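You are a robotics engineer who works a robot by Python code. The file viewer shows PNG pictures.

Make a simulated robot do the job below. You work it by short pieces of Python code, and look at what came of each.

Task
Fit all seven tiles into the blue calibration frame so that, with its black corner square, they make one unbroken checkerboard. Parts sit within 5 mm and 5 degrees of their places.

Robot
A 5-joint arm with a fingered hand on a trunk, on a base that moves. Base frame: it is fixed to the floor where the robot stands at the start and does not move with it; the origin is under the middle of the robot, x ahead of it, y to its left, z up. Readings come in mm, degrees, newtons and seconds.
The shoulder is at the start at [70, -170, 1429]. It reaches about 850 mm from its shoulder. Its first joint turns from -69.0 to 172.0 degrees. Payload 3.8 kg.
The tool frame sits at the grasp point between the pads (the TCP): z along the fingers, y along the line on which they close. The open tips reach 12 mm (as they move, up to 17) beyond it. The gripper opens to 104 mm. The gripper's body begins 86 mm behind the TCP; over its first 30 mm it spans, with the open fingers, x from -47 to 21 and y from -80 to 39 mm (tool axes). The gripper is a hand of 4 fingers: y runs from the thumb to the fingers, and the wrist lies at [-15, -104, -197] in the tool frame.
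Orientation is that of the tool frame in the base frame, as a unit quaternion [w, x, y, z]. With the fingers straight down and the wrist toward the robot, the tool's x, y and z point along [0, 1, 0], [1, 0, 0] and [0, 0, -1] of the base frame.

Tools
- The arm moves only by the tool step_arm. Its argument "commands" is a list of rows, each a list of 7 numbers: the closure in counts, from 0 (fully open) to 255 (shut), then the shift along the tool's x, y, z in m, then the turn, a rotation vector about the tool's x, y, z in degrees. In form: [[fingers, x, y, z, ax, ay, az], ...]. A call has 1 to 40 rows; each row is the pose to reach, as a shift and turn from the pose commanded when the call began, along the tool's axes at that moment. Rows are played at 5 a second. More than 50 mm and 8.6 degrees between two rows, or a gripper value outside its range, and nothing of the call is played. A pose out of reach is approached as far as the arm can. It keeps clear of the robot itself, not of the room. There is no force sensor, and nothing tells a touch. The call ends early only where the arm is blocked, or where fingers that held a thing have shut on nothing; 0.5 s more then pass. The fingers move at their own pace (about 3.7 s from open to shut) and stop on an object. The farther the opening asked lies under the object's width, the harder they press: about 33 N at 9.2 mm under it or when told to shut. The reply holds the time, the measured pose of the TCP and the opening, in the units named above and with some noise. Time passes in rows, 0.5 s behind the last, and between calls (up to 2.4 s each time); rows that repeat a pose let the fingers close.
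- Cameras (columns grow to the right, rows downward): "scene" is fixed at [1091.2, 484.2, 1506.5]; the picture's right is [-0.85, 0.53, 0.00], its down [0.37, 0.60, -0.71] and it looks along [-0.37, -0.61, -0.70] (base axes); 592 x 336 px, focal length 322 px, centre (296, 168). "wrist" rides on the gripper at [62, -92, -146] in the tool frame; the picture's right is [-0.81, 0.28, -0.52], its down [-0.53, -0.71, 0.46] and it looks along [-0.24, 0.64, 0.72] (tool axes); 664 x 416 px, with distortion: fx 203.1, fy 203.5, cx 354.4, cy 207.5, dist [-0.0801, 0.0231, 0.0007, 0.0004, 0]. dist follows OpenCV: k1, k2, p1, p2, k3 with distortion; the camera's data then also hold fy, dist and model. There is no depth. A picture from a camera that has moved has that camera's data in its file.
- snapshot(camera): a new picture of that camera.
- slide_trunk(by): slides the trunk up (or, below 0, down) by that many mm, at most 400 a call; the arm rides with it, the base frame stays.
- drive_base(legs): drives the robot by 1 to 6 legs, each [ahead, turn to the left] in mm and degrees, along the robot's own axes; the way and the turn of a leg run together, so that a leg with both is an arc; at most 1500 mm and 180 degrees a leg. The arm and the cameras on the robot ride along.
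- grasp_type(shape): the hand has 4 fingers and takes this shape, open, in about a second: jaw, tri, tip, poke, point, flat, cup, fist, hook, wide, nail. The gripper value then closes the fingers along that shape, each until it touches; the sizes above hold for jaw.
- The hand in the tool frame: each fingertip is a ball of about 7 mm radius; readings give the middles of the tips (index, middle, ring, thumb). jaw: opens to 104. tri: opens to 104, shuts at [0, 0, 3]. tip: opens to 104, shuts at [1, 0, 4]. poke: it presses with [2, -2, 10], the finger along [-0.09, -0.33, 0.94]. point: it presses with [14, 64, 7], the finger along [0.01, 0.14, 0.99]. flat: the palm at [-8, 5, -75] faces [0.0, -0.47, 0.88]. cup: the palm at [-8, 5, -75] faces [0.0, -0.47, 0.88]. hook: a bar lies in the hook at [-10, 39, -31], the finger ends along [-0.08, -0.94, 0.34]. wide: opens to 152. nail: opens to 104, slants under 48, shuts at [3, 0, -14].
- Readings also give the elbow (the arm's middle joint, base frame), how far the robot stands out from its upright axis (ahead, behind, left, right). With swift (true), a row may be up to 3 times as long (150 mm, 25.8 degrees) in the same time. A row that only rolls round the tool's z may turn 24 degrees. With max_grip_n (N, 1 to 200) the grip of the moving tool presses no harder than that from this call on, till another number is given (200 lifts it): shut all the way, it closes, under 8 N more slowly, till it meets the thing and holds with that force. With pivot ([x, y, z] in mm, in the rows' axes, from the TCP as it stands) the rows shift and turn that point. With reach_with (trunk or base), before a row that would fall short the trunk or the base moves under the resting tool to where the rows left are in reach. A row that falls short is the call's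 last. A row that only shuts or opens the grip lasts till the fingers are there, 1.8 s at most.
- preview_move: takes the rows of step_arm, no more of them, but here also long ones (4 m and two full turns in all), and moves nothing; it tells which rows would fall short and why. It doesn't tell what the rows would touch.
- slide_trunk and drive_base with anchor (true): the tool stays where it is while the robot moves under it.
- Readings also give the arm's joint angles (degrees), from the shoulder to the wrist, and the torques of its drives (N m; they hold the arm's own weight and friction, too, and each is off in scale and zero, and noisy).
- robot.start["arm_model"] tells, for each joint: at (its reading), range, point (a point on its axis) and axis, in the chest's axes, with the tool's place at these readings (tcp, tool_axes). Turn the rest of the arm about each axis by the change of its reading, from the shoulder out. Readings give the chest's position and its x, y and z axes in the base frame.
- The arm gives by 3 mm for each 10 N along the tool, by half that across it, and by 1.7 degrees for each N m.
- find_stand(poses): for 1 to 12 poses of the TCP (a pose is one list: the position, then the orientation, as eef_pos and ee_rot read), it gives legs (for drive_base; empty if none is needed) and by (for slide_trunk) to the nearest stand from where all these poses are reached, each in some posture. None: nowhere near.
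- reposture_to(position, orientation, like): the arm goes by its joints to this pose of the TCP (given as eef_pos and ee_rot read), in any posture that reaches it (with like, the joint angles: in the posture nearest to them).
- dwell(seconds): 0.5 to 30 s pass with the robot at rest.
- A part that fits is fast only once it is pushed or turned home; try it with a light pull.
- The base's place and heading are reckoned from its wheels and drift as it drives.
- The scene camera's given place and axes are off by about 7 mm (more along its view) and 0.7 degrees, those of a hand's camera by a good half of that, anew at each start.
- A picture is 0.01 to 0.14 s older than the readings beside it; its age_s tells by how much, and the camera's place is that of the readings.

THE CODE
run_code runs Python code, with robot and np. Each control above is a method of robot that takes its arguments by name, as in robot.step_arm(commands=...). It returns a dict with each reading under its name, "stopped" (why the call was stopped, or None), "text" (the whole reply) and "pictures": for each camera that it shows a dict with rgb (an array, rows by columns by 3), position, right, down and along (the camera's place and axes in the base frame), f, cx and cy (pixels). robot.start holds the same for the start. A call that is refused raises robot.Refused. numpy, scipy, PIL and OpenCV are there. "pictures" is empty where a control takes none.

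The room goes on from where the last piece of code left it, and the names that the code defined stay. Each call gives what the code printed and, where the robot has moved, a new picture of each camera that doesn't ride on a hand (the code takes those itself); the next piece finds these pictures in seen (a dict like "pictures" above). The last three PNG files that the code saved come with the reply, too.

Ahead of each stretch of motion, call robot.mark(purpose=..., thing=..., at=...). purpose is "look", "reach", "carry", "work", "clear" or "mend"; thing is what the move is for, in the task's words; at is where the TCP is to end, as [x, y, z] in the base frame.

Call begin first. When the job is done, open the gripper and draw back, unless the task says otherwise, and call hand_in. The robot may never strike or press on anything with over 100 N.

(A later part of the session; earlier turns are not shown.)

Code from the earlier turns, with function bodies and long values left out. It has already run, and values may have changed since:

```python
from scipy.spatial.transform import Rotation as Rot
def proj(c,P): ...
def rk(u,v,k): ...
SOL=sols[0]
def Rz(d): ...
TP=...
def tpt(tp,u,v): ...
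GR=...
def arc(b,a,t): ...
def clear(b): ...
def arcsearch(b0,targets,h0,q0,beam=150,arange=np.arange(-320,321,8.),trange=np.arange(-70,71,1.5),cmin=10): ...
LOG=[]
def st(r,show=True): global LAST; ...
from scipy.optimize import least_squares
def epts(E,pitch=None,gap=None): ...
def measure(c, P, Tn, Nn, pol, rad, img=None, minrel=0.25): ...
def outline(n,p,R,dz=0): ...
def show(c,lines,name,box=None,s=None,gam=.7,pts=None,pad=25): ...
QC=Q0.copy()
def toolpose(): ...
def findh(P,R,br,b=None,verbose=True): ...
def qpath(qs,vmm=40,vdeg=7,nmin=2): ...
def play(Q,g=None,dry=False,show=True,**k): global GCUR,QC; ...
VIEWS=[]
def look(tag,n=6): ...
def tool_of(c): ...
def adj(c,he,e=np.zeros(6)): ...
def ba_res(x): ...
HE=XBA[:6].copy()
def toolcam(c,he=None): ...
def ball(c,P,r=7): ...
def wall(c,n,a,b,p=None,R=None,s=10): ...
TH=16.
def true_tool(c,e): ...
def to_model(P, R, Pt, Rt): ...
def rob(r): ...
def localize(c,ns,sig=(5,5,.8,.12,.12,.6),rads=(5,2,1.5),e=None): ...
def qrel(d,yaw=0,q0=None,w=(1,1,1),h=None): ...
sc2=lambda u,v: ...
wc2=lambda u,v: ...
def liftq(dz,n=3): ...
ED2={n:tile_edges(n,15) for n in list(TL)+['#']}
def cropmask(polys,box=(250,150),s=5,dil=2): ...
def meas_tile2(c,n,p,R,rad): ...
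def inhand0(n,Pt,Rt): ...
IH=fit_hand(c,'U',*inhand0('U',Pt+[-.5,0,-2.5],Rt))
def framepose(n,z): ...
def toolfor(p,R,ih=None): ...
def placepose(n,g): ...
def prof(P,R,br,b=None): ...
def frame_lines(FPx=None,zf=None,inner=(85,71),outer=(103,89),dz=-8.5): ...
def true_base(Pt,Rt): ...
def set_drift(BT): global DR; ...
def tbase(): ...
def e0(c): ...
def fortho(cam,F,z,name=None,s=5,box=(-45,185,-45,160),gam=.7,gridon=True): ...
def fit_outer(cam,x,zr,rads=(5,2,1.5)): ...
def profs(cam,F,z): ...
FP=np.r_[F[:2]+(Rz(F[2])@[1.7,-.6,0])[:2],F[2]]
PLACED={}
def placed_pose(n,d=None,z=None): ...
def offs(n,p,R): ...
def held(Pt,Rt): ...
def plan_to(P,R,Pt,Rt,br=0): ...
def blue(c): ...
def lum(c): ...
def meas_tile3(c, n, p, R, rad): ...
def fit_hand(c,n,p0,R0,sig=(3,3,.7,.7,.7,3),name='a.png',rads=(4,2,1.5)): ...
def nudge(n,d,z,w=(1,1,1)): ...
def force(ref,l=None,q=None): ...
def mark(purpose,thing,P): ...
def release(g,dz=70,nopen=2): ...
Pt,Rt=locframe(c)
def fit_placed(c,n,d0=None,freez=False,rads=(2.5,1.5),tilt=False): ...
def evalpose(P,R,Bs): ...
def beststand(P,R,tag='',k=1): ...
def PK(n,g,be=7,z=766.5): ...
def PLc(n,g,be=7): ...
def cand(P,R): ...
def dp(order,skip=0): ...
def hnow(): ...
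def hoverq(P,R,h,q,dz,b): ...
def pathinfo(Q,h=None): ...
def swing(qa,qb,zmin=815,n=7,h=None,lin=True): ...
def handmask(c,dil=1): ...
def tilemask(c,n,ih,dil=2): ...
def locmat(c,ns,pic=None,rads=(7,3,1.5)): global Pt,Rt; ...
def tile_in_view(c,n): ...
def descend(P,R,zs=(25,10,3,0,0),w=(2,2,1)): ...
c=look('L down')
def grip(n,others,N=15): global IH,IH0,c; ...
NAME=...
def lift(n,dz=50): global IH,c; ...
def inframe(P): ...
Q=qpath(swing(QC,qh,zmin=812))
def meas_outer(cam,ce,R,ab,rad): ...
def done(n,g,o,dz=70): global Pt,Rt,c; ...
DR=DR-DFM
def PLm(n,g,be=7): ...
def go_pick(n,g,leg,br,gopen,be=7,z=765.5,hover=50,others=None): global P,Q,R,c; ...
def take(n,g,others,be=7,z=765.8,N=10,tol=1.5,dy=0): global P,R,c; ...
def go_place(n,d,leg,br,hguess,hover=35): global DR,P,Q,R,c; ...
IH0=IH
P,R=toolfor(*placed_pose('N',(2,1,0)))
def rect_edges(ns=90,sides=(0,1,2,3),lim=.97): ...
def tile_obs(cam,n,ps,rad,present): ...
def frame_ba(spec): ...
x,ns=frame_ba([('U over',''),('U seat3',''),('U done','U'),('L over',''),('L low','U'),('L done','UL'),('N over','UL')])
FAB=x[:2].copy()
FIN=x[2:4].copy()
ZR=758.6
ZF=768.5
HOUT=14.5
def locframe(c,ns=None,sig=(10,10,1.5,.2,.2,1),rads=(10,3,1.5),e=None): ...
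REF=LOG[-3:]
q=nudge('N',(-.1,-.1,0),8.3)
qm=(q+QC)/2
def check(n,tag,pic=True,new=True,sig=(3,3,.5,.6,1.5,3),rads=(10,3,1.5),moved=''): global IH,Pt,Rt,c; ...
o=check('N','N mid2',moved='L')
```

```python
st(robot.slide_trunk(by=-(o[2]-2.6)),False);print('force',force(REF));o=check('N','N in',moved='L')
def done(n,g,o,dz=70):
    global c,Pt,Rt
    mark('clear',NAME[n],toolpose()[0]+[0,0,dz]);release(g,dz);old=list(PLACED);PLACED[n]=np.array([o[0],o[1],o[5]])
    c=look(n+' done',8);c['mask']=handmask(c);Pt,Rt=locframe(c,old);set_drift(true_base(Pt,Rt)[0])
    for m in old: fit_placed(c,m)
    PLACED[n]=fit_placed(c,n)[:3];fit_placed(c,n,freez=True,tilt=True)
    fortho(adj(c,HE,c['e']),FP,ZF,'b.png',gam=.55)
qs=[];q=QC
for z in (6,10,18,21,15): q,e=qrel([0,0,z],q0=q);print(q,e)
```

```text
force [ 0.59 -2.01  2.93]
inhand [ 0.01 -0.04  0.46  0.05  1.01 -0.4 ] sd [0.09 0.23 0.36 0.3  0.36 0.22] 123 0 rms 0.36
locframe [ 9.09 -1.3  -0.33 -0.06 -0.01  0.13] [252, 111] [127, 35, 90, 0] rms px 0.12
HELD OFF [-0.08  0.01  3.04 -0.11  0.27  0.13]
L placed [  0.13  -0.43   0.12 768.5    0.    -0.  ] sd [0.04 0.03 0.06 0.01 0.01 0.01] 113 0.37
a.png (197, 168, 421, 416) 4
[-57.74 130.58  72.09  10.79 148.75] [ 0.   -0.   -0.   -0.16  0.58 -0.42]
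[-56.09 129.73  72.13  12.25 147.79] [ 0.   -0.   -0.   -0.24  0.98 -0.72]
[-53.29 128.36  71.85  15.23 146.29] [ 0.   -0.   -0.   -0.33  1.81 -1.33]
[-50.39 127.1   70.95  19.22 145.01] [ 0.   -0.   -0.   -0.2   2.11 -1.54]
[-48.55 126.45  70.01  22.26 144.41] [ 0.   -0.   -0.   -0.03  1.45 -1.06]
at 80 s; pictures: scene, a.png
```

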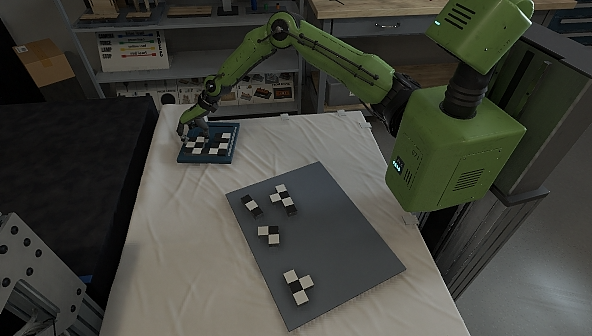

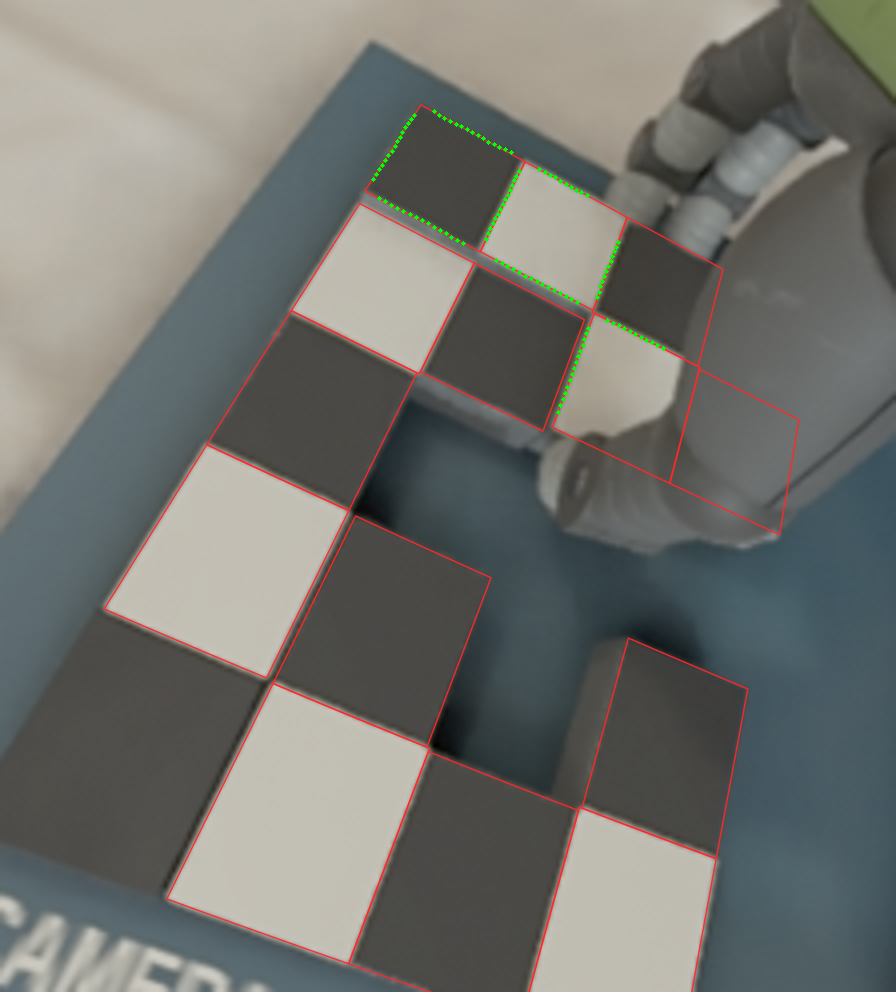

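```python
done('N',100,o);print(tbase(),clear(tbase()))
DFM=np.array([7.,-5.5,0]);DR=DR-DFM
H=arcsearch(tbase(),[PK('V',GR['V'][0]),PLm('V',GR['V'][0]),PK('I',GR['I'][0]),PLm('I',GR['I'][0])],hnow(),QC,beam=120,arange=np.arange(-200,201,5.),cmin=20)
```

```text
{'stopped': None, 'clock': 82.6, 'eef_pos': [916.9, -435.2, 842.0], 'ee_rot': [-0.048, 0.85, 0.515, 0.1], 'grip_width': 63.8, 'fingertips': [[9.6, 38.5, 4.1], [-8.8, 39.1, 4.0], [-25.1, -7.4, -56.3], [-0.4, -39.7, 2.6]], 'joint angles': [-48.7, 127.0, 0.0, 69.7, 0.0, 22.6, 144.7], "joints allow a turn about the tool's z of": [0.0, 0.0], 'trunk travel left (down, up)': [-510.0, 430.0], 'robot x, y, heading': [477.3, 203.6, -14.7], 'chest position': [477.6, 205.9, 1058.2]}
meas-model [2.41 0.89 1.82] [-0.05  0.15  0.05] dq [-0.15  0.55 -0.31  0.34  0.29] stopped None
locframe [ 8.94 -0.2  -0.21  0.1  -0.09  0.24] [315, 125, 150] [144, 57, 90, 24] rms px 0.1
U placed [  0.53  -0.47  -0.34 768.5   -0.     0.  ] sd [0.04 0.03 0.06 0.01 0.01 0.01] 125 0.38
L placed [  0.12  -0.47   0.02 768.5   -0.    -0.  ] sd [0.04 0.04 0.08 0.01 0.01 0.01] 150 0.36
N placed [ -0.06  -1.09  -0.37 768.5   -0.    -0.  ] sd [0.05 0.05 0.09 0.01 0.01 0.01] 127 0.38
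N placed [ -0.05  -0.72  -0.23 767.49   0.23   0.6 ] sd [0.05 0.33 0.2  0.85 0.65 0.65] 126 0.33
[484.67 203.41 -14.23] (np.float64(24.32183489780763), np.float64(143.181054401736))
cost 451
(np.float64(-65.0), np.float64(24.5)) [413.2 211.1  10.3] al 541 clear 33 113 [1050.      1.    -42.36  128.57  116.68   15.34   91.25    0.18    3.55]
(np.float64(0.0), np.float64(-28.0)) [413.2 211.1 -17.7] al 541 clear 101 130 [1050.      1.    -55.7   129.96   76.16    9.33  145.82    0.14    3.85]
(np.float64(-5.0), np.float64(15.5)) [408.3 212.   -2.2] al 540 clear 68 138 [1050.      1.    -44.15  134.91  121.04  -17.23  133.82    0.16    4.35]
(np.float64(0.0), np.float64(2.0)) [408.3 212.   -0.2] al 540 clear 63 136 [1170.      0.     34.06   46.95   42.94  -82.72   95.08    0.08    4.66]
at 83 s; pictures: scene, b.png
```

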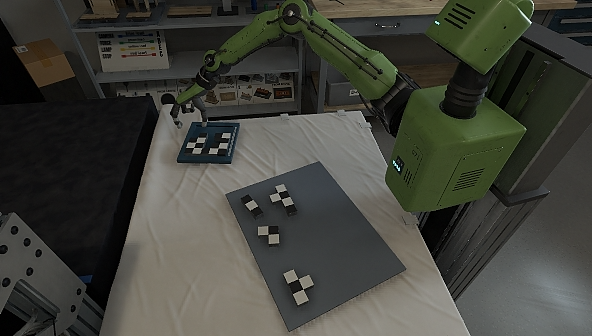

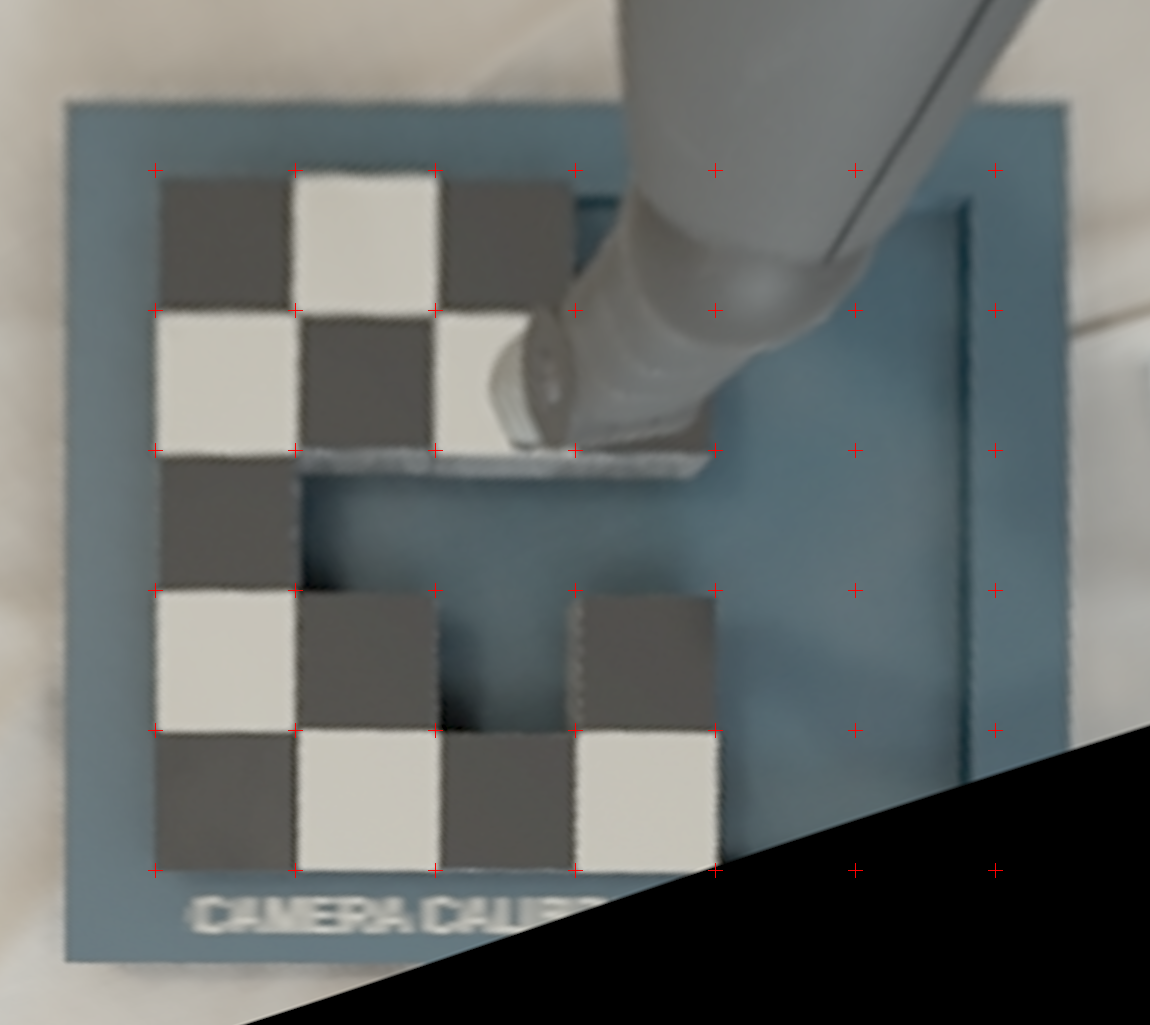

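```python
def go_pick2(n,g,leg,br,gopen,hguess,be=7,z=765.8,hover=45,others=None):
    global P,R,c,Q
    P,R=PK(n,g,be,z);mark('reach',NAME[n],P)
    if leg is not None:
        r=st(robot.drive_base(legs=leg),False);print(r['stopped'],tbase(),clear(tbase()))
    s=findh(P,R,br,tbase())
    if not s: prof(P,R,br,tbase());return False
    h,q,_=min(s,key=lambda t:abs(t[0]-hguess));up=hnow()-h
    if up<hover-8: st(robot.slide_trunk(by=hover-up),False)
    Q=qpath(swing(QC,q,zmin=805));A=pathinfo(Q);print(A.round()[::3])
    if A[:,2].min()<798 or play(Q,g=gopen) is None: return False
    if up>hover+20: st(robot.slide_trunk(by=hover-up),False)
    c=look(n+' hover');locmat(c,others,'a.png',rads=(10,4,1.5));return True
GR['V'][0]=(-31,3.99,.5)
go_pick2('V',GR['V'][0],[[-65,24.5]],1,85,1050,others='VT')
```

```text
None [415.46 210.04  10.72] (np.float64(28.982864020676374), np.float64(112.14431257500011))
findh [(np.float64(1048.3565136117068), array([-41.34, 126.93, 117.07,  15.31,  90.94]), np.float64(-0.1887888422951366))]
[[1080. -174.  873. 1207. 1060.   12.]
 [1042. -108.  856. 1219. 1048.    9.]
 [ 984.  -42.  837. 1227. 1032.    7.]
 [ 907.   19.  819. 1229. 1014.    7.]]
{'stopped': None, 'clock': 88.4, 'eef_pos': [871.4, 36.2, 814.3], 'ee_rot': [-0.059, 0.23, 0.971, 0.012], 'grip_width': 69.7, 'fingertips': [[9.3, 41.5, 4.5], [-8.8, 42.0, 3.4], [-25.1, -7.4, -56.3], [0.2, -41.9, 3.3]], 'joint angles': [-41.1, 127.6, 0.0, 117.0, 0.0, 15.6, 91.3], "joints allow a turn about the tool's z of": [0.0, 0.0], 'trunk travel left (down, up)': [-546.0, 394.0], 'robot x, y, heading': [414.2, 208.3, 10.1], 'chest position': [413.9, 207.7, 1093.5]}
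meas-model [1.27 1.85 2.82] [-0.28  0.05  0.34] dq [ 0.24  0.67 -0.07  0.29  0.36] stopped None
loc [ 4.56  2.59 -0.17 -0.02 -0.04  0.11] {'V': 30, 'T': 91} rms 0.46
a.png (287, 117, 391, 328) 5
at 88 s; pictures: scene, a.png
```

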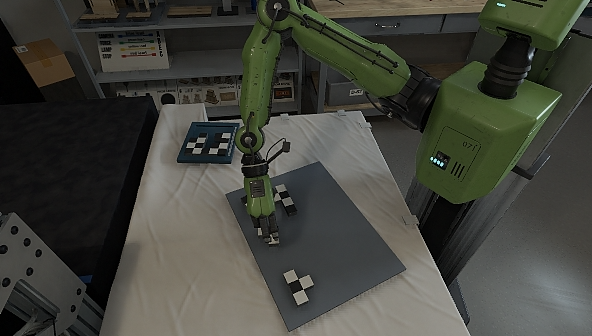

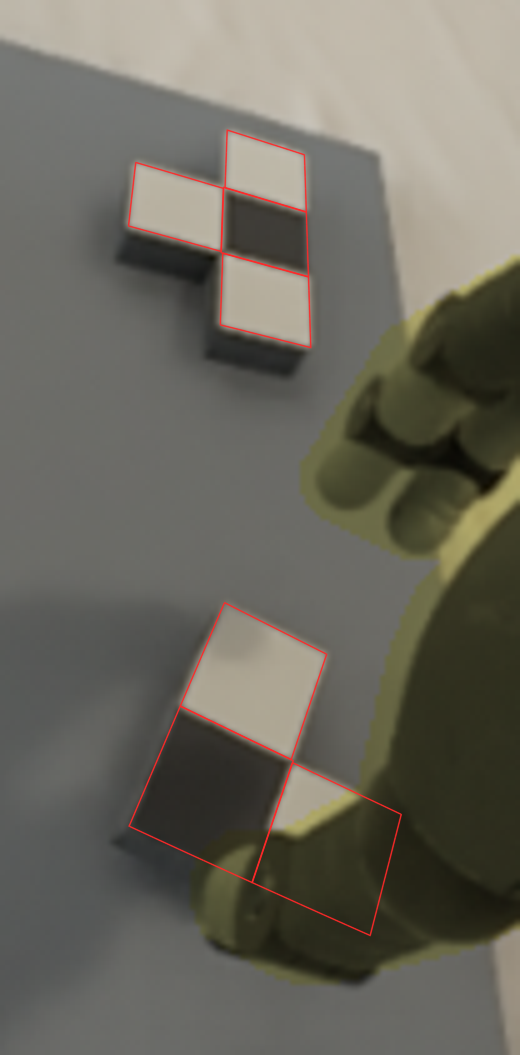

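```python
def take2(n,g,others,br,be=7,z=765.8,N=10,tol=1.5,dy=0):
    global P,R,c
    TP[n]=tile_in_view(c,n);P,R=PK(n,g,be,z);P=P+R[:,1]*dy
    q,by=plan_to(P,R,Pt,Rt,br)
    if by>-20 or hnow()+by<1025: print('odd');return False
    play(qpath([q]),show=False);c=look(n+' hover2');locmat(c,n+others,rads=(3,1.5));print(Pt-P)
    if np.abs(Pt-P)[:2].max()>3: return False
    st(robot.slide_trunk(by=float(P[2]-Pt[2])),False)
    c=look(n+' down');locmat(c,n+others,'a.png',rads=(3,1.5))
    e=R.T@(Pt-P);print('err tool axes',e,Rot.from_matrix(R.T@Rt).as_rotvec(degrees=True))
    if np.abs(e[:2]).max()>tol or abs((Pt-P)[2])>.8: print('not closed');return False
    grip(n,others,N);return True
if take2('V',GR['V'][0],'T',1,dy=1): lift('V')
```

```text
V vs map [-0.05  0.01 -0.16]
findh [(np.float64(1044.0957314069994), array([-40.98, 126.91, 117.86,  14.72,  91.28]), np.float64(-0.18901367914001932))]
q [-41.   126.91 117.86  14.7   91.27] [-0.   -0.    0.    0.   -0.01  0.01] trunk by -49.40426859300055
meas-model [ 1.45 -0.49  2.41] [-0.39  0.16 -0.08] dq [ 0.    0.69  0.14 -0.2   0.53] stopped None
loc [ 4.32  2.84 -0.83 -0.   -0.05  0.09] {'V': 29, 'T': 91} rms 0.51
[-0.95  0.08 48.93]
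loc [ 5.86  0.26 -0.06 -0.02 -0.04  0.07] {'V': 20, 'T': 91} rms 0.44
a.png (297, 94, 417, 322) 4
err tool axes [-0.51  0.18  0.04] [0.09 0.17 0.43]
{'stopped': None, 'clock': 92.0, 'eef_pos': [871.5, 38.0, 765.8], 'ee_rot': [-0.06, 0.235, 0.97, 0.014], 'grip_width': 49.2, 'fingertips': [[8.0, 31.5, 3.6], [-7.6, 30.9, 4.4], [-24.9, -7.9, -62.8], [-0.4, -33.7, 2.9]], 'joint angles': [-40.7, 127.6, 0.0, 117.8, 0.0, 14.8, 92.0], "joints allow a turn about the tool's z of": [0.0, 0.0], 'trunk travel left (down, up)': [-497.0, 443.0], 'robot x, y, heading': [414.2, 208.3, 10.1], 'chest position': [415.3, 208.9, 1044.8]}
meas-model [ 2.15 -0.69  1.51] [-0.28  0.14 -0.09] dq [ 0.3   0.69 -0.06  0.1   0.73] stopped None
loc [ 5.1   0.48 -0.   -0.03 -0.14 -0.17] {'T': 91} rms 0.46
inhand [ 0.69 -1.31  0.02  0.02  0.06  0.34] sd [0.15 0.26 0.4  0.5  0.48 0.3 ] 42 0 rms 0.26
a.png (304, 195, 417, 324) 8
tile z 766.3261931215072 tips below top [3.1, 5.8, -58.8, 3.4]
meas-model [-0.04 -0.08  3.66] [-0.11  0.27  0.09] dq [ 0.28  0.42 -0.19  0.45  0.58] stopped None
49.2 [[8.6, 31.0, 4.5], [-7.6, 30.9, 4.4], [-24.4, -5.5, -64.6], [-0.4, -33.7, 2.9]]
inhand [ 0.02 -0.09  0.01  0.27  1.1  -0.41] sd [0.34 0.59 0.98 1.9  1.61 0.7 ] 41 0 rms 0.24
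a.png (304, 195, 417, 324) 8
at 94 s; pictures: scene, a.png
```

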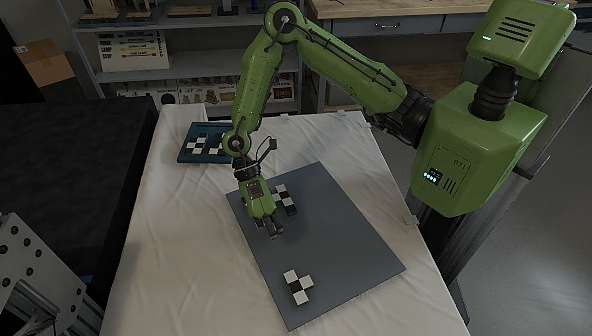

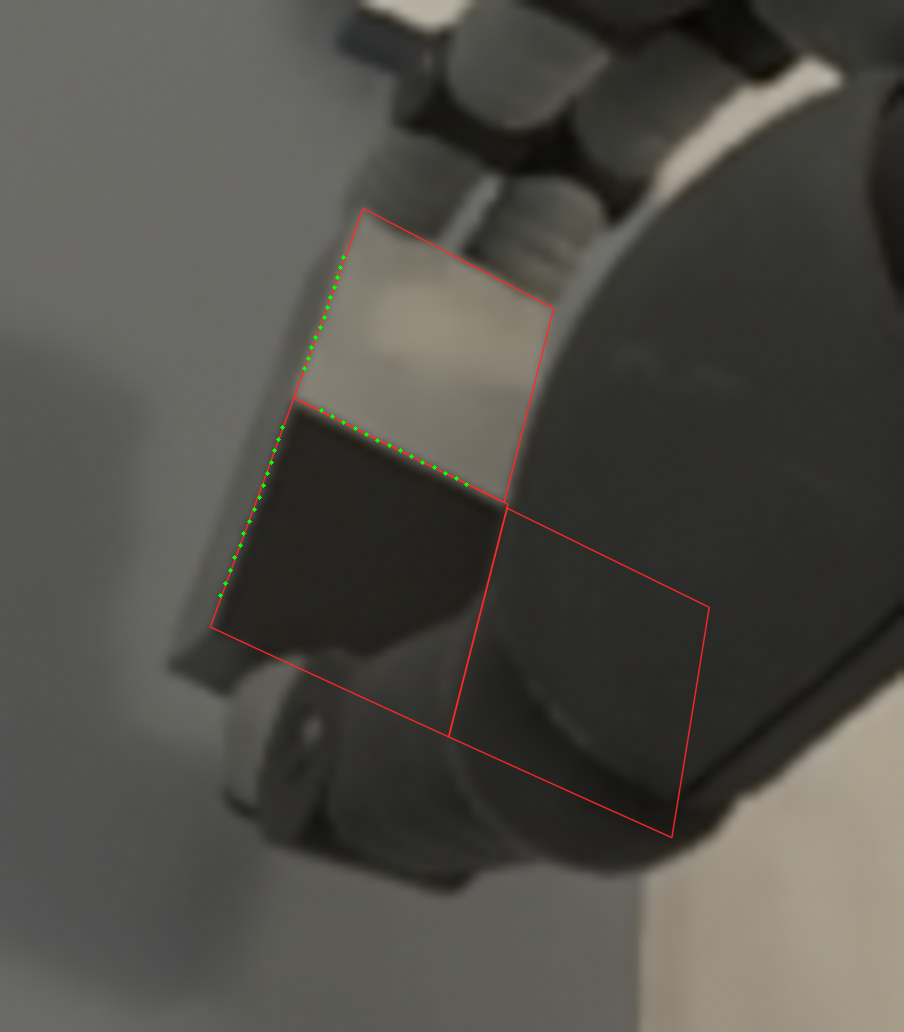

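```python
IH0=IH;DFM=np.array([4.,-3.,0])
P,R=toolfor(*placed_pose('V',(1.5,0,0)))
H=arcsearch(tbase(),[(inframe(P),R),PK('I',GR['I'][0]),PLm('I',GR['I'][0])],hnow(),QC,beam=120,arange=np.arange(-200,201,5.),cmin=20)
for t in (-27,-28.5,-30): prof(inframe(P),R,1,arc(tbase(),0,t))
```

```text
cost 320
(np.float64(10.0), np.float64(-29.5)) [429.2 212.  -19.4] al 548 clear 91 134 [1050.      1.    -56.04  131.25   76.6     8.41  145.69    0.13    3.75]
(np.float64(0.0), np.float64(15.5)) [429.2 212.   -3.9] al 548 clear 53 143 [1050.      1.    -43.73  134.93  124.25  -19.26  132.55    0.17    4.27]
(np.float64(5.0), np.float64(0.5)) [434.2 211.6  -3.4] al 550 clear 47 140 [1180.      0.     32.27   44.84   46.63  -83.25   94.85    0.07    4.3 ]
[(1020, 5.86, 77), (1040, 2.95, 76), (1060, -0.01, 75), (1080, -2.98, 73), (1100, -5.89, 72)]
[(1020, 3.73, 76), (1040, 1.08, 75), (1060, -1.62, 74), (1080, -4.31, 73)]
[(1020, 1.83, 75), (1040, -0.59, 74), (1060, -3.04, 73), (1080, -5.49, 72)]
at 94 s; pictures: none, as the robot has not moved
```

```python
if go_place('V',(1.5,0,0),[[0,-27.5]],1,1055,hover=30):
    o=check('V','V over')
    for m in PLACED: fit_placed(c,m)
    q,by=plan_to(*toolfor(*placed_pose('V',(2,0,0))),Pt,Rt,1)
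```

```text
None [418.76 212.67 -17.58] (np.float64(96.6140769007298), np.float64(134.5029145257916))
findh [(np.float64(1054.4616863427818), array([-56.51, 129.7 ,  75.23,   8.7 , 145.65]), np.float64(-0.1418145424774749))]
trunk above -9.961686342781832
[[ 749. -161.  862. 1251. 1050.   10.]
 [ 782. -223.  850. 1243. 1046.    9.]
 [ 807. -293.  837. 1231. 1037.    8.]
 [ 822. -365.  824. 1214. 1024.    7.]
 [ 823. -435.  811. 1193. 1006.    6.]]
{'stopped': None, 'clock': 100.0, 'eef_pos': [817.9, -444.8, 810.7], 'ee_rot': [-0.025, 0.876, 0.48, 0.046], 'grip_width': 49.6, 'fingertips': [[8.6, 31.0, 4.5], [-8.0, 31.4, 4.5], [-24.6, -4.1, -66.4], [-0.8, -35.6, 3.4]], 'joint angles': [-56.5, 130.1, 0.0, 74.6, 0.0, 9.6, 145.9], "joints allow a turn about the tool's z of": [0.0, 0.0], 'trunk travel left (down, up)': [-547.0, 393.0], 'robot x, y, heading': [412.9, 208.2, -17.3], 'chest position': [413.3, 208.7, 1093.4]}
meas-model [ 2.16 -1.42  3.05] [0.21 0.12 0.22] dq [ 0.01  0.4  -0.63  0.9   0.25] stopped None
inhand [-0.26 -0.09 -0.12 -0.17 -2.82 -0.12] sd [0.17 0.29 0.48 0.55 0.73 0.29] 52 9 rms 0.46
locframe [ 8.56 -1.17 -0.08  0.15 -0.    0.21] [227, 144, 150, 191] [20, 77, 90, 40] rms px 0.11
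HELD OFF [ 0.04  4.36 42.16 -0.04 -2.54  0.89]
a.png (196, 124, 418, 323) 5
U placed [  0.55  -0.38  -0.34 768.5    0.    -0.  ] sd [0.04 0.04 0.07 0.01 0.01 0.01] 145 0.38
L placed [  0.1   -0.45   0.04 768.5    0.    -0.  ] sd [0.04 0.05 0.08 0.01 0.01 0.01] 150 0.29
N placed [ -0.07  -1.14  -0.4  768.5    0.     0.  ] sd [0.04 0.05 0.09 0.01 0.01 0.01] 191 0.27
findh [(np.float64(1044.88238093995), array([-54.43, 127.76,  75.79,  10.17, 145.78]), np.float64(-0.15020329990156583))]
q [-54.63 127.81  75.73  10.11 145.86] [-0.    0.    0.    0.01 -0.02  0.01] trunk by -48.51761906005004
at 100 s; pictures: scene, a.png
```

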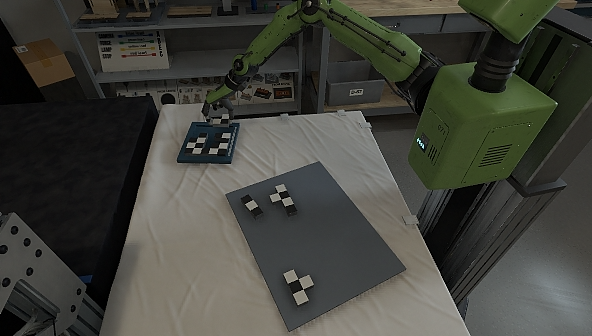

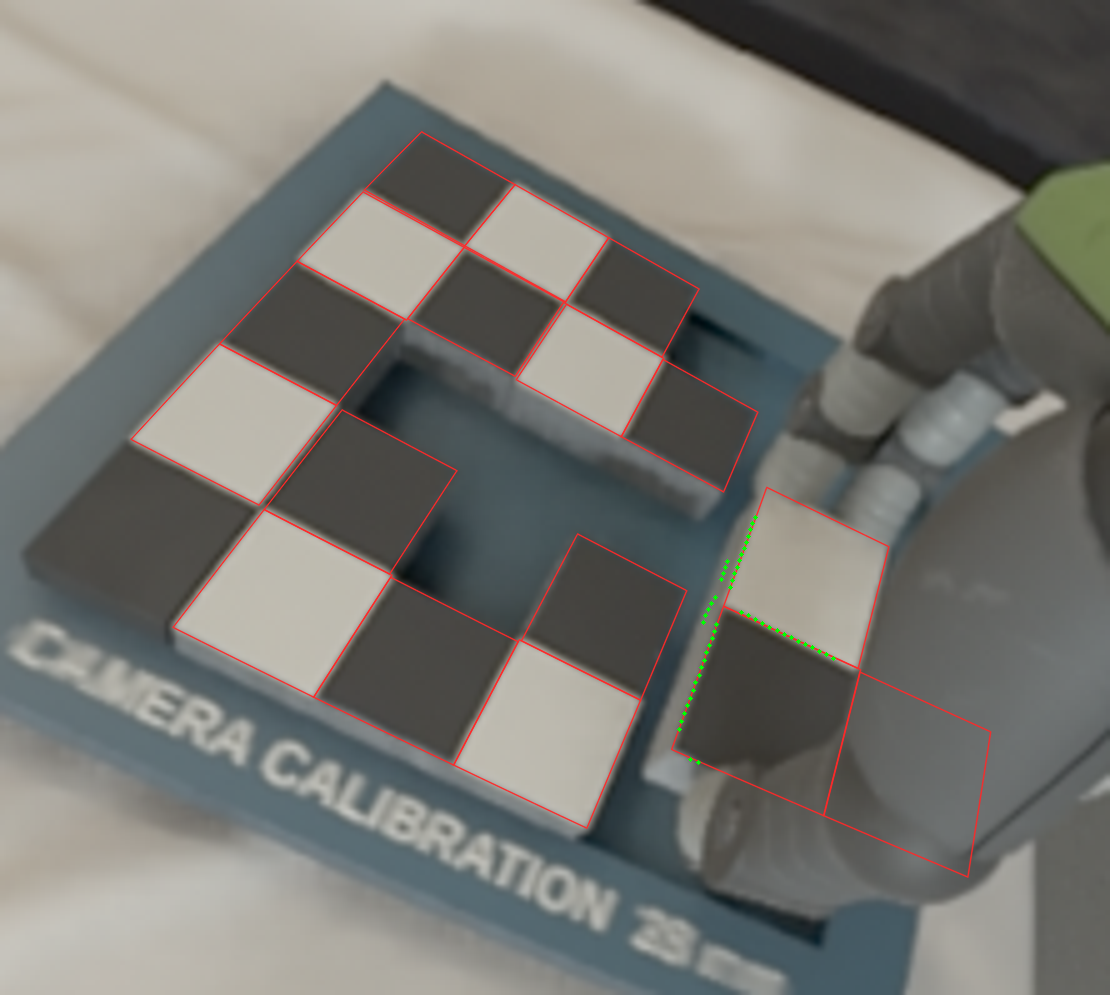

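```python
def meas_tile3(c,n,p,R,rad):
    E=ED2[n];X=epts(E);P=X@R.T+p;Nn=np.c_[E[:,2:4],0*E[:,0]]@R.T;Tn=np.c_[-E[:,3],E[:,2],0*E[:,0]]@R.T
    m,nn,ok,a,b=measure(c,P,Tn,Nn,1-2*E[:,5],rad,minrel=.3)
    ok&=np.where(E[:,5]==1,a>.06,(a<.025)&(b>1.5*a))
    vis=(((c['position']-P)*Nn).sum(1)>15)&(E[:,4]==1)
    X2=X-[0,0,TH];m2,nn2,ok2,a,b=measure(c,X2@R.T+p,Tn,Nn,-np.ones(len(E)),min(rad,2),minrel=.45)
    ok2&=vis&(rad<3)&USEBOT
    return np.vstack([X[ok],X2[ok2]]),np.vstack([m[ok],m2[ok2]]),np.vstack([nn[ok],nn2[ok2]])
USEBOT=True
o=check('V','',new=False,pic=False)
c['mask']=handmask(c,0);ih=fit_hand(c,'V',*IH0,sig=(3,3,.5,.6,1.5,3),name=None)
show(toolcam(c),outline('V',*ih)+outline('V',*ih,-16),'a.png',pts=c['hpts'],pad=12)
```

```text
inhand [-0.11 -0.14 -0.18 -0.19 -0.89 -0.32] sd [0.16 0.28 0.46 0.55 0.41 0.27] 75 32 rms 0.24
locframe [ 8.57 -1.18 -0.08  0.15 -0.    0.21] [228, 144, 150, 191] [20, 78, 90, 40] rms px 0.11
HELD OFF [-0.07  4.34 41.9   0.02 -0.61  1.08]
inhand [-0.1  -0.15 -0.17 -0.18 -0.92 -0.34] sd [0.16 0.28 0.46 0.54 0.4  0.26] 77 32 rms 0.26
a.png (312, 208, 404, 314) 10
at 100 s; pictures: a.png
```

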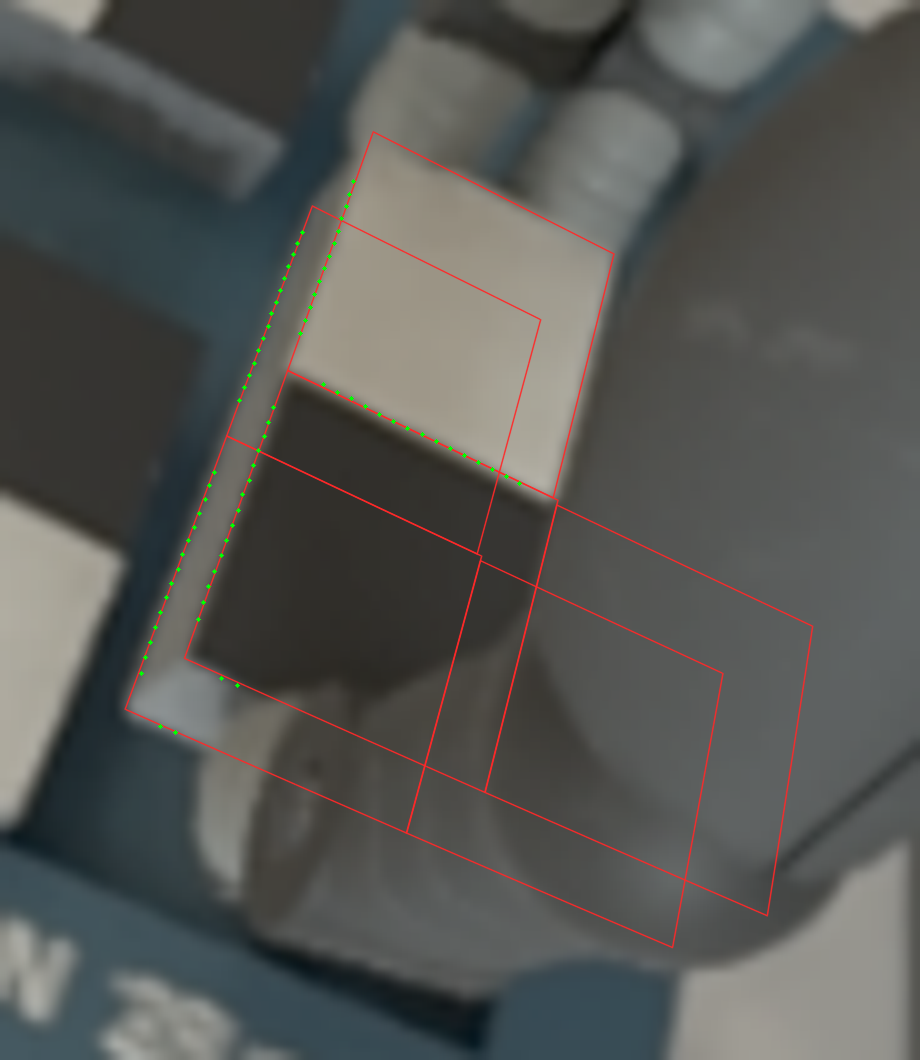

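```python
IH0=IH
q,by=plan_to(*toolfor(*placed_pose('V',(2,1,0))),Pt,Rt,1)
play(qpath([q]),show=False);o=check('V','V low',pic=False);REF=LOG[-2:]
if o[0]>1:
    st(robot.slide_trunk(by=-(o[2]-9)),False);print('force',force(REF));o=check('V','V mid',pic=False)
    q=nudge('V',(-.3,.8,0),8.3);qm=(q+QC)/2;play([qm,q,q],show=False);print('force',force(REF))
    o=check('V','V mid2',moved='U')
```

```text
findh [(np.float64(1055.4829968076112), array([-56.42, 129.  ,  75.85,   7.95, 146.16]), np.float64(-0.1459539030700202))]
q [-56.55 129.04  75.81   7.92 146.22] [-0.    0.    0.    0.01 -0.02  0.01] trunk by -37.91700319238885
meas-model [ 1.21 -2.29  1.04] [0.2  0.09 0.03] dq [ 0.15  0.06 -0.41  0.58 -0.02] stopped None
inhand [ 0.45 -0.25 -0.12 -0.21 -0.12  0.7 ] sd [0.16 0.27 0.46 0.53 0.4  0.26] 75 32 rms 0.22
locframe [ 8.83 -0.68 -0.66  0.23 -0.07  0.33] [210, 139, 151, 194] [14, 82, 90, 24] rms px 0.11
HELD OFF [ 2.25 -0.3  37.48  0.27 -0.15 -0.79]
force [ 1.14 -2.59  3.37]
inhand [ 0.38 -0.34 -0.08 -0.23  0.37  0.67] sd [0.17 0.28 0.46 0.54 0.69 0.29] 51 8 rms 0.31
locframe [ 9.59 -0.72 -1.57  0.09 -0.05  0.38] [213, 120, 150, 190] [16, 85, 90, 22] rms px 0.11
HELD OFF [ 2.56  0.27  9.88  0.28  0.25 -0.78]
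nudge [ 1.94  2.27 -1.65] ori err [ 0.09 -0.25  0.19] dq [-0.5   0.72 -0.17  0.19  0.  ]
meas-model [ 1.57 -0.97  2.49] [ 0.13 -0.04  0.1 ] dq [-0.05  0.14 -0.64  0.79  0.18] stopped None
force [ 1.62 -2.02  2.23]
inhand [ 0.36 -0.34 -0.12 -0.22 -0.37  0.86] sd [0.21 0.28 0.47 0.55 1.21 0.68] 33 4 rms 0.39
locframe [ 8.57  0.35 -0.13  0.17  0.01  0.33] [211, 150, 190] [18, 82, 90, 21] rms px 0.1
HELD OFF [-0.32  0.49  8.13 -0.25 -0.88 -0.42]
U placed [  0.33  -0.31  -0.41 768.5    0.    -0.  ] sd [0.04 0.04 0.08 0.01 0.01 0.01] 119 0.44
a.png (194, 102, 417, 324) 4
at 103 s; pictures: scene, a.png
```

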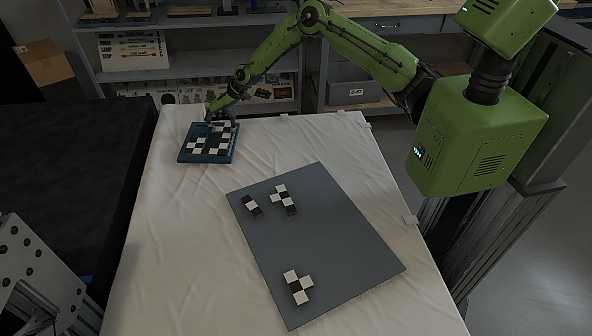

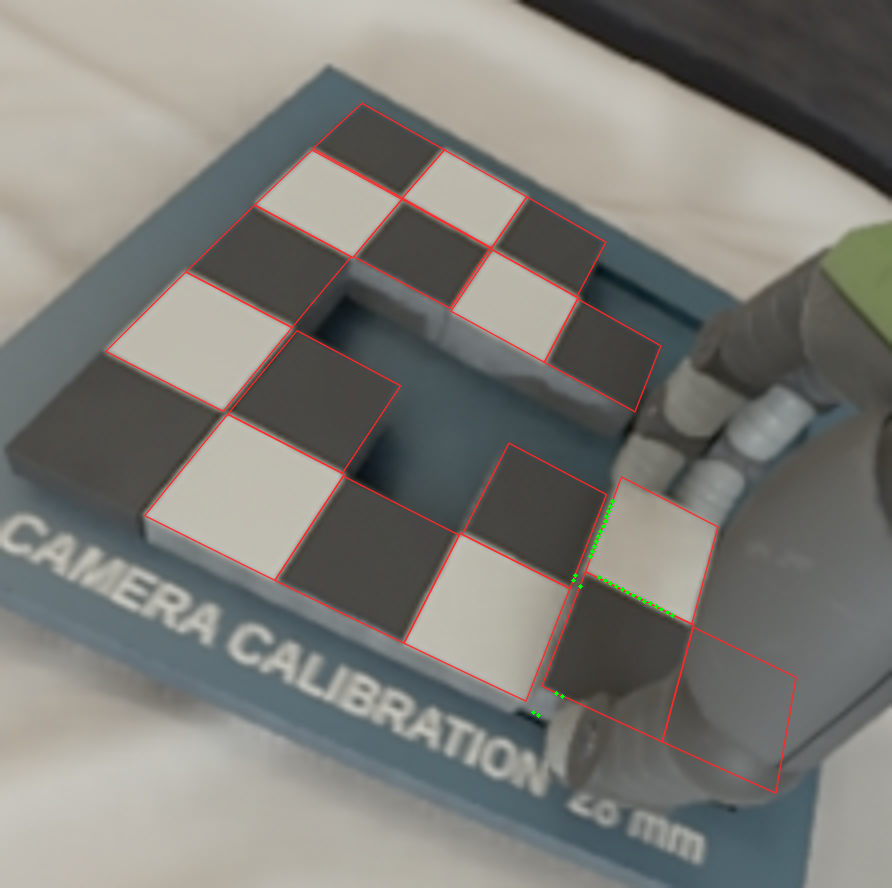

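```python
st(robot.slide_trunk(by=-(o[2]-2.2)),False);print('force',force(REF));o=check('V','V in',pic=False)
if o[2]<3.5:
    q=nudge('V',(.3,-.6,-.2),1.5);play([q,q],show=False);print('force',force(REF));o=check('V','V seat',moved='U')
```

```text
force [ 0.49 -1.3   2.03]
inhand [ 0.55 -0.14 -0.05 -0.39 -1.8   2.65] sd [0.18 0.28 0.47 0.57 1.18 0.33] 46 3 rms 0.59
locframe [ 8.79 -1.71  0.17  0.32 -0.07  0.43] [205, 116, 150, 193] [19, 78, 90, 18] rms px 0.15
HELD OFF [-0.9   0.31  2.24 -0.38 -2.18 -2.08]
nudge [-1.51 -0.13 -0.35] ori err [ 0.73 -2.11  1.54] dq [-0.12 -0.05 -0.51  1.06 -0.33]
meas-model [ 1.71 -1.78  3.14] [-0.03  0.14  0.03] dq [-0.13  0.19 -0.63  0.63  0.2 ] stopped None
force [-1.33  2.11 -0.14]
inhand [ 1.04 -0.1   0.01 -0.46 -2.23  4.69] sd [0.2  0.31 0.48 0.59 1.29 0.37] 46 3 rms 0.92
locframe [ 9.87 -0.15 -1.38  0.17 -0.08  0.33] [205, 150, 192] [18, 79, 90, 18] rms px 0.1
HELD OFF [-0.85 -0.77  2.49 -0.97 -2.82 -3.81]
U placed [ -0.29  -0.19  -0.47 768.5    0.    -0.  ] sd [0.04 0.04 0.08 0.01 0.01 0.01] 117 0.39
a.png (195, 96, 416, 326) 4
at 104 s; pictures: scene, a.png
```

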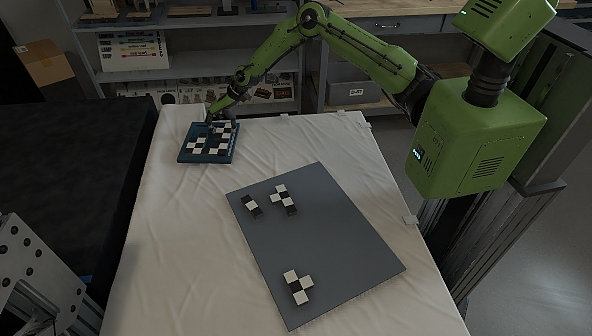

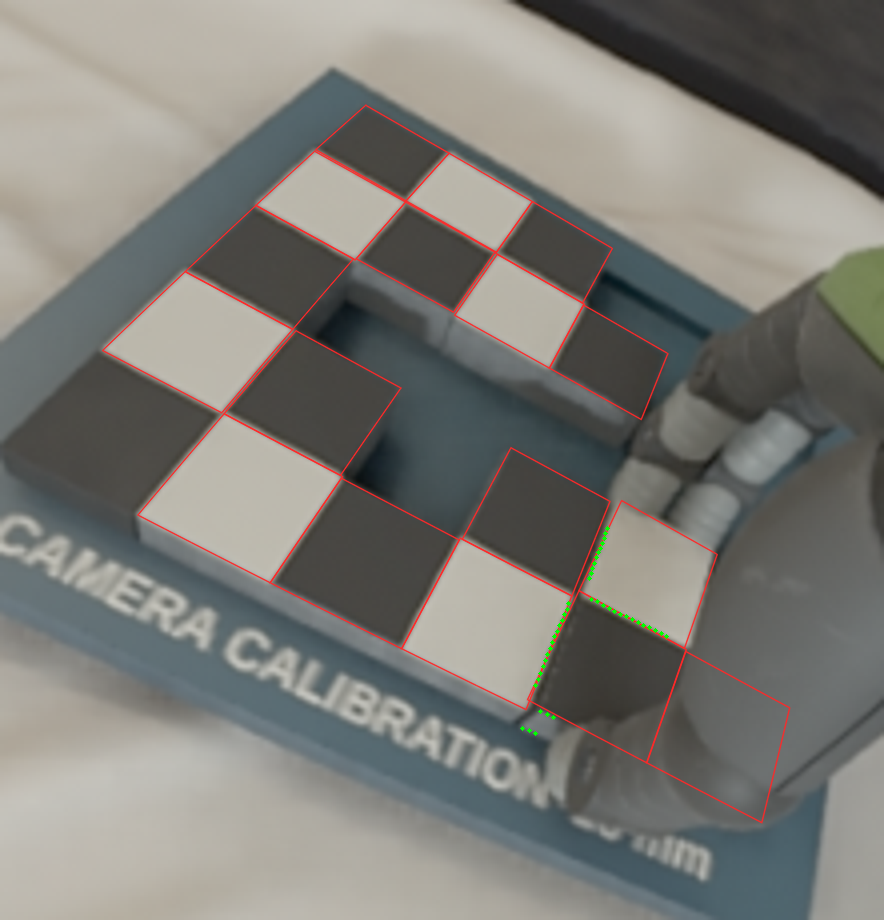

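```python
LOW=False
def shared(n,E):
    occ=set([(0,0)]).union(*[SOL[k][3] for k in PLACED if k!=n]);k,a,b=SOL[n][:3]
    if n=='I':k,a,b=3,5,3
    nb=np.array([rk(e[0]+.5*e[2],e[1]+.5*e[3],k) for e in E]).round().astype(int)+[a,b]
    return np.array([e[4]==1 and tuple(t) in occ for e,t in zip(E,nb)])
def meas_tile3(c,n,p,R,rad):
    E=ED2[n];X=epts(E);P=X@R.T+p;Nn=np.c_[E[:,2:4],0*E[:,0]]@R.T;Tn=np.c_[-E[:,3],E[:,2],0*E[:,0]]@R.T
    m,nn,ok,a,b=measure(c,P,Tn,Nn,1-2*E[:,5],rad,minrel=.3)
    ok&=np.where(E[:,5]==1,a>.06,(a<.025)&(b>1.5*a))
    if LOW: ok&=~(shared(n,E)&(E[:,5]==0))
    vis=(((c['position']-P)*Nn).sum(1)>15)&(E[:,4]==1)
    X2=X-[0,0,TH];m2,nn2,ok2,a,b=measure(c,X2@R.T+p,Tn,Nn,-np.ones(len(E)),min(rad,2),minrel=.45)
    ok2&=vis&(rad<3)&(not LOW)
    return np.vstack([X[ok],X2[ok2]]),np.vstack([m[ok],m2[ok2]]),np.vstack([nn[ok],nn2[ok2]])
IH0=[v for v in VIEWS if v['tag']=='V low'][-1]['IH'];LOW=True
o=check('V','',new=False,moved='U',sig=(2,2,.3,.5,.5,1))
fortho(adj(c,HE,c['e']),FP,ZF+o[2],'b.png',s=9,box=(60,185,-40,70),gam=.6)
```

```text
inhand [-0.27  0.19 -0.03 -0.07  0.01 -0.08] sd [0.17 0.2  0.3  0.49 0.49 0.59] 27 0 rms 0.21
locframe [ 9.87 -0.14 -1.38  0.17 -0.08  0.33] [205, 150, 192] [18, 79, 90, 18] rms px 0.1
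HELD OFF [ 0.58 -0.08  2.17 -0.66 -0.68  0.23]
U placed [ -0.29  -0.2   -0.48 768.5    0.    -0.  ] sd [0.04 0.03 0.08 0.01 0.01 0.01] 119 0.4
a.png (195, 96, 417, 324) 4
at 104 s; pictures: a.png, b.png
```

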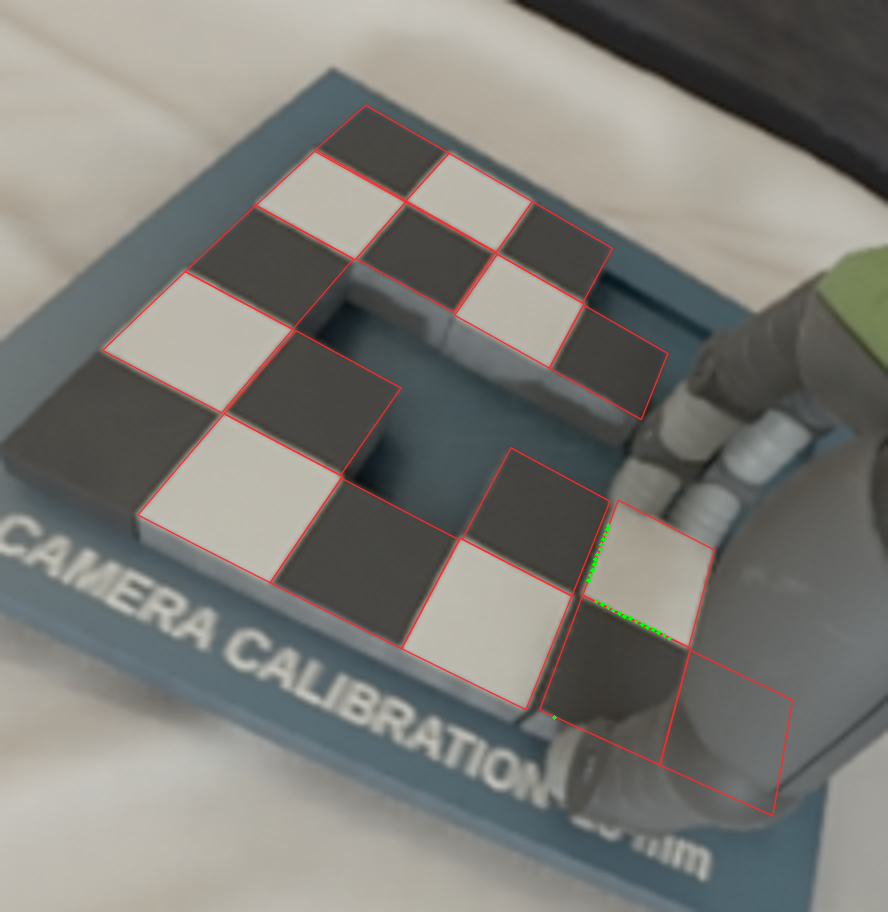

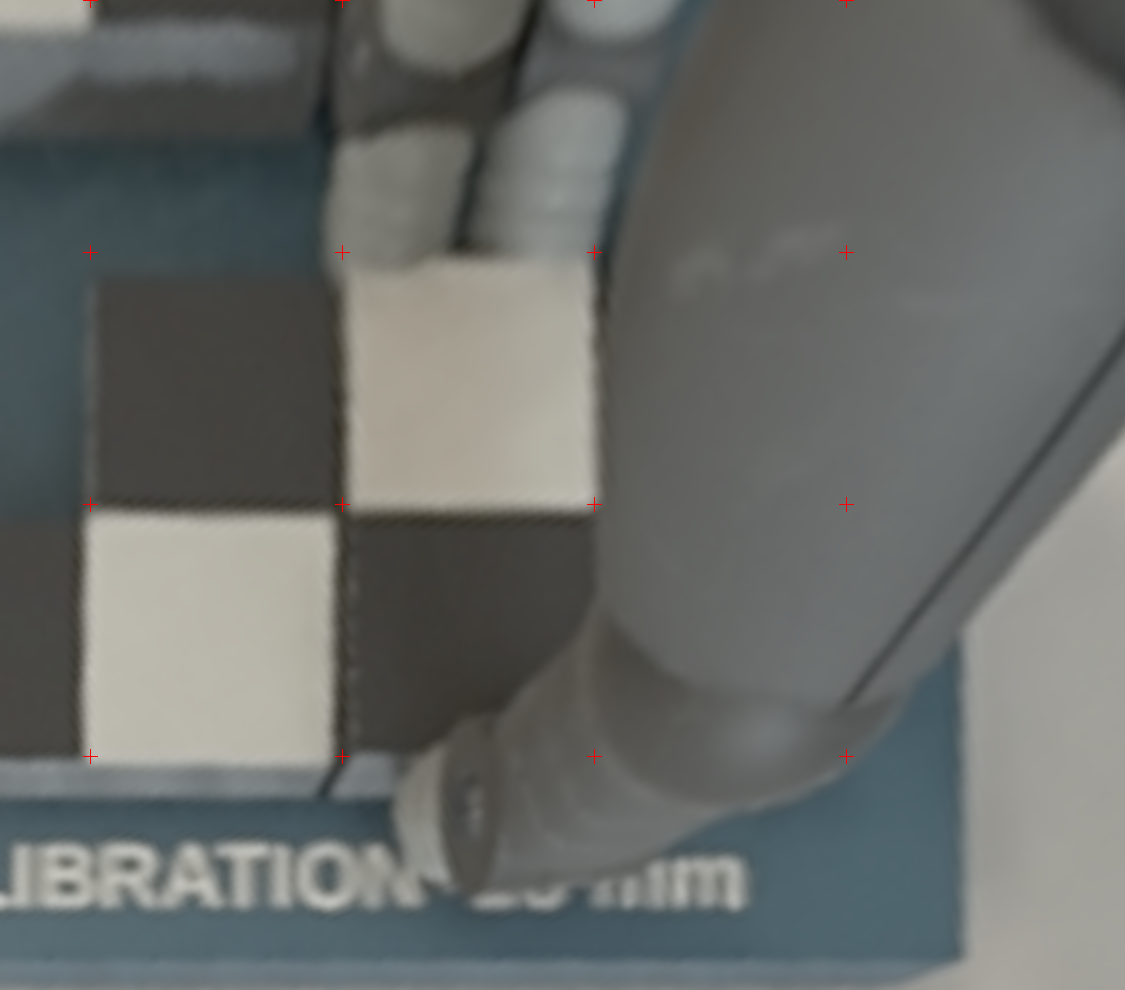

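```python
done('V',105,o);LOW=False;DR=DR-DFM
H=arcsearch(tbase(),[PK('I',GR['I'][0]),PLm('I',GR['I'][0]),PK('T',GR['T'][0]),PLm('T',GR['T'][0])],hnow(),QC,beam=120,arange=np.arange(-200,201,5.),cmin=20)
```

```text
{'stopped': None, 'clock': 106.6, 'eef_pos': [815.4, -442.8, 841.1], 'ee_rot': [-0.051, 0.849, 0.516, 0.105], 'grip_width': 62.0, 'fingertips': [[8.9, 37.5, 3.7], [-8.3, 36.4, 4.2], [-25.5, -7.3, -55.7], [0.5, -38.8, 3.0]], 'joint angles': [-47.0, 125.0, 0.0, 71.9, 0.0, 23.1, 141.2], "joints allow a turn about the tool's z of": [0.0, 0.0], 'trunk travel left (down, up)': [-513.0, 427.0], 'robot x, y, heading': [412.9, 208.2, -17.3], 'chest position': [414.3, 207.2, 1059.5]}
meas-model [2.06 0.07 3.25] [-0.03  0.29  0.01] dq [-0.22  0.4  -0.74  0.6   0.35] stopped None
locframe [10.05 -0.51 -2.31  0.19 -0.06  0.27] [204, 135, 150, 180] [22, 60, 90, 32] rms px 0.1
U placed [ -0.3   -0.19  -0.5  768.5    0.    -0.  ] sd [0.05 0.04 0.09 0.01 0.01 0.01] 135 0.28
L placed [  0.11  -0.42  -0.02 768.5   -0.    -0.  ] sd [0.05 0.05 0.1  0.01 0.01 0.01] 150 0.26
N placed [ -0.06  -1.13  -0.39 768.5    0.     0.  ] sd [0.05 0.06 0.11 0.01 0.01 0.01] 180 0.28
V placed [  0.45  -0.43   0.1  768.5   -0.     0.  ] sd [0.08 0.05 0.15 0.01 0.01 0.01] 85 0.31
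V placed [  0.57  -0.35   0.42 768.22  -0.38   1.53] sd [0.18 0.27 0.47 0.73 0.57 1.57] 85 0.29
cost 717
(np.float64(-10.0), np.float64(15.5)) [407.3 208.9  -1.6] al 537 clear 66 136 [1060.      1.    -45.91  134.64  120.88  -18.63  133.79    0.17    5.25]
(np.float64(0.0), np.float64(2.0)) [407.3 208.9   0.4] al 537 clear 61 131 [1180.      0.     35.01   46.55   39.4   -80.23   95.34    0.09    4.92]
(np.float64(-55.0), np.float64(35.0)) [355.7 192.2  35.4] al 501 clear 24 119 [1200.      0.     -7.87   24.68  120.27  -82.17   54.27    0.08    9.95]
(np.float64(135.0), np.float64(-47.5)) [484.2 218.8 -12.1] al 577 clear 26 159 [1040.      1.    -57.11  121.15   60.54   21.6   141.68    0.18    3.49]
at 107 s; pictures: scene, b.png
```

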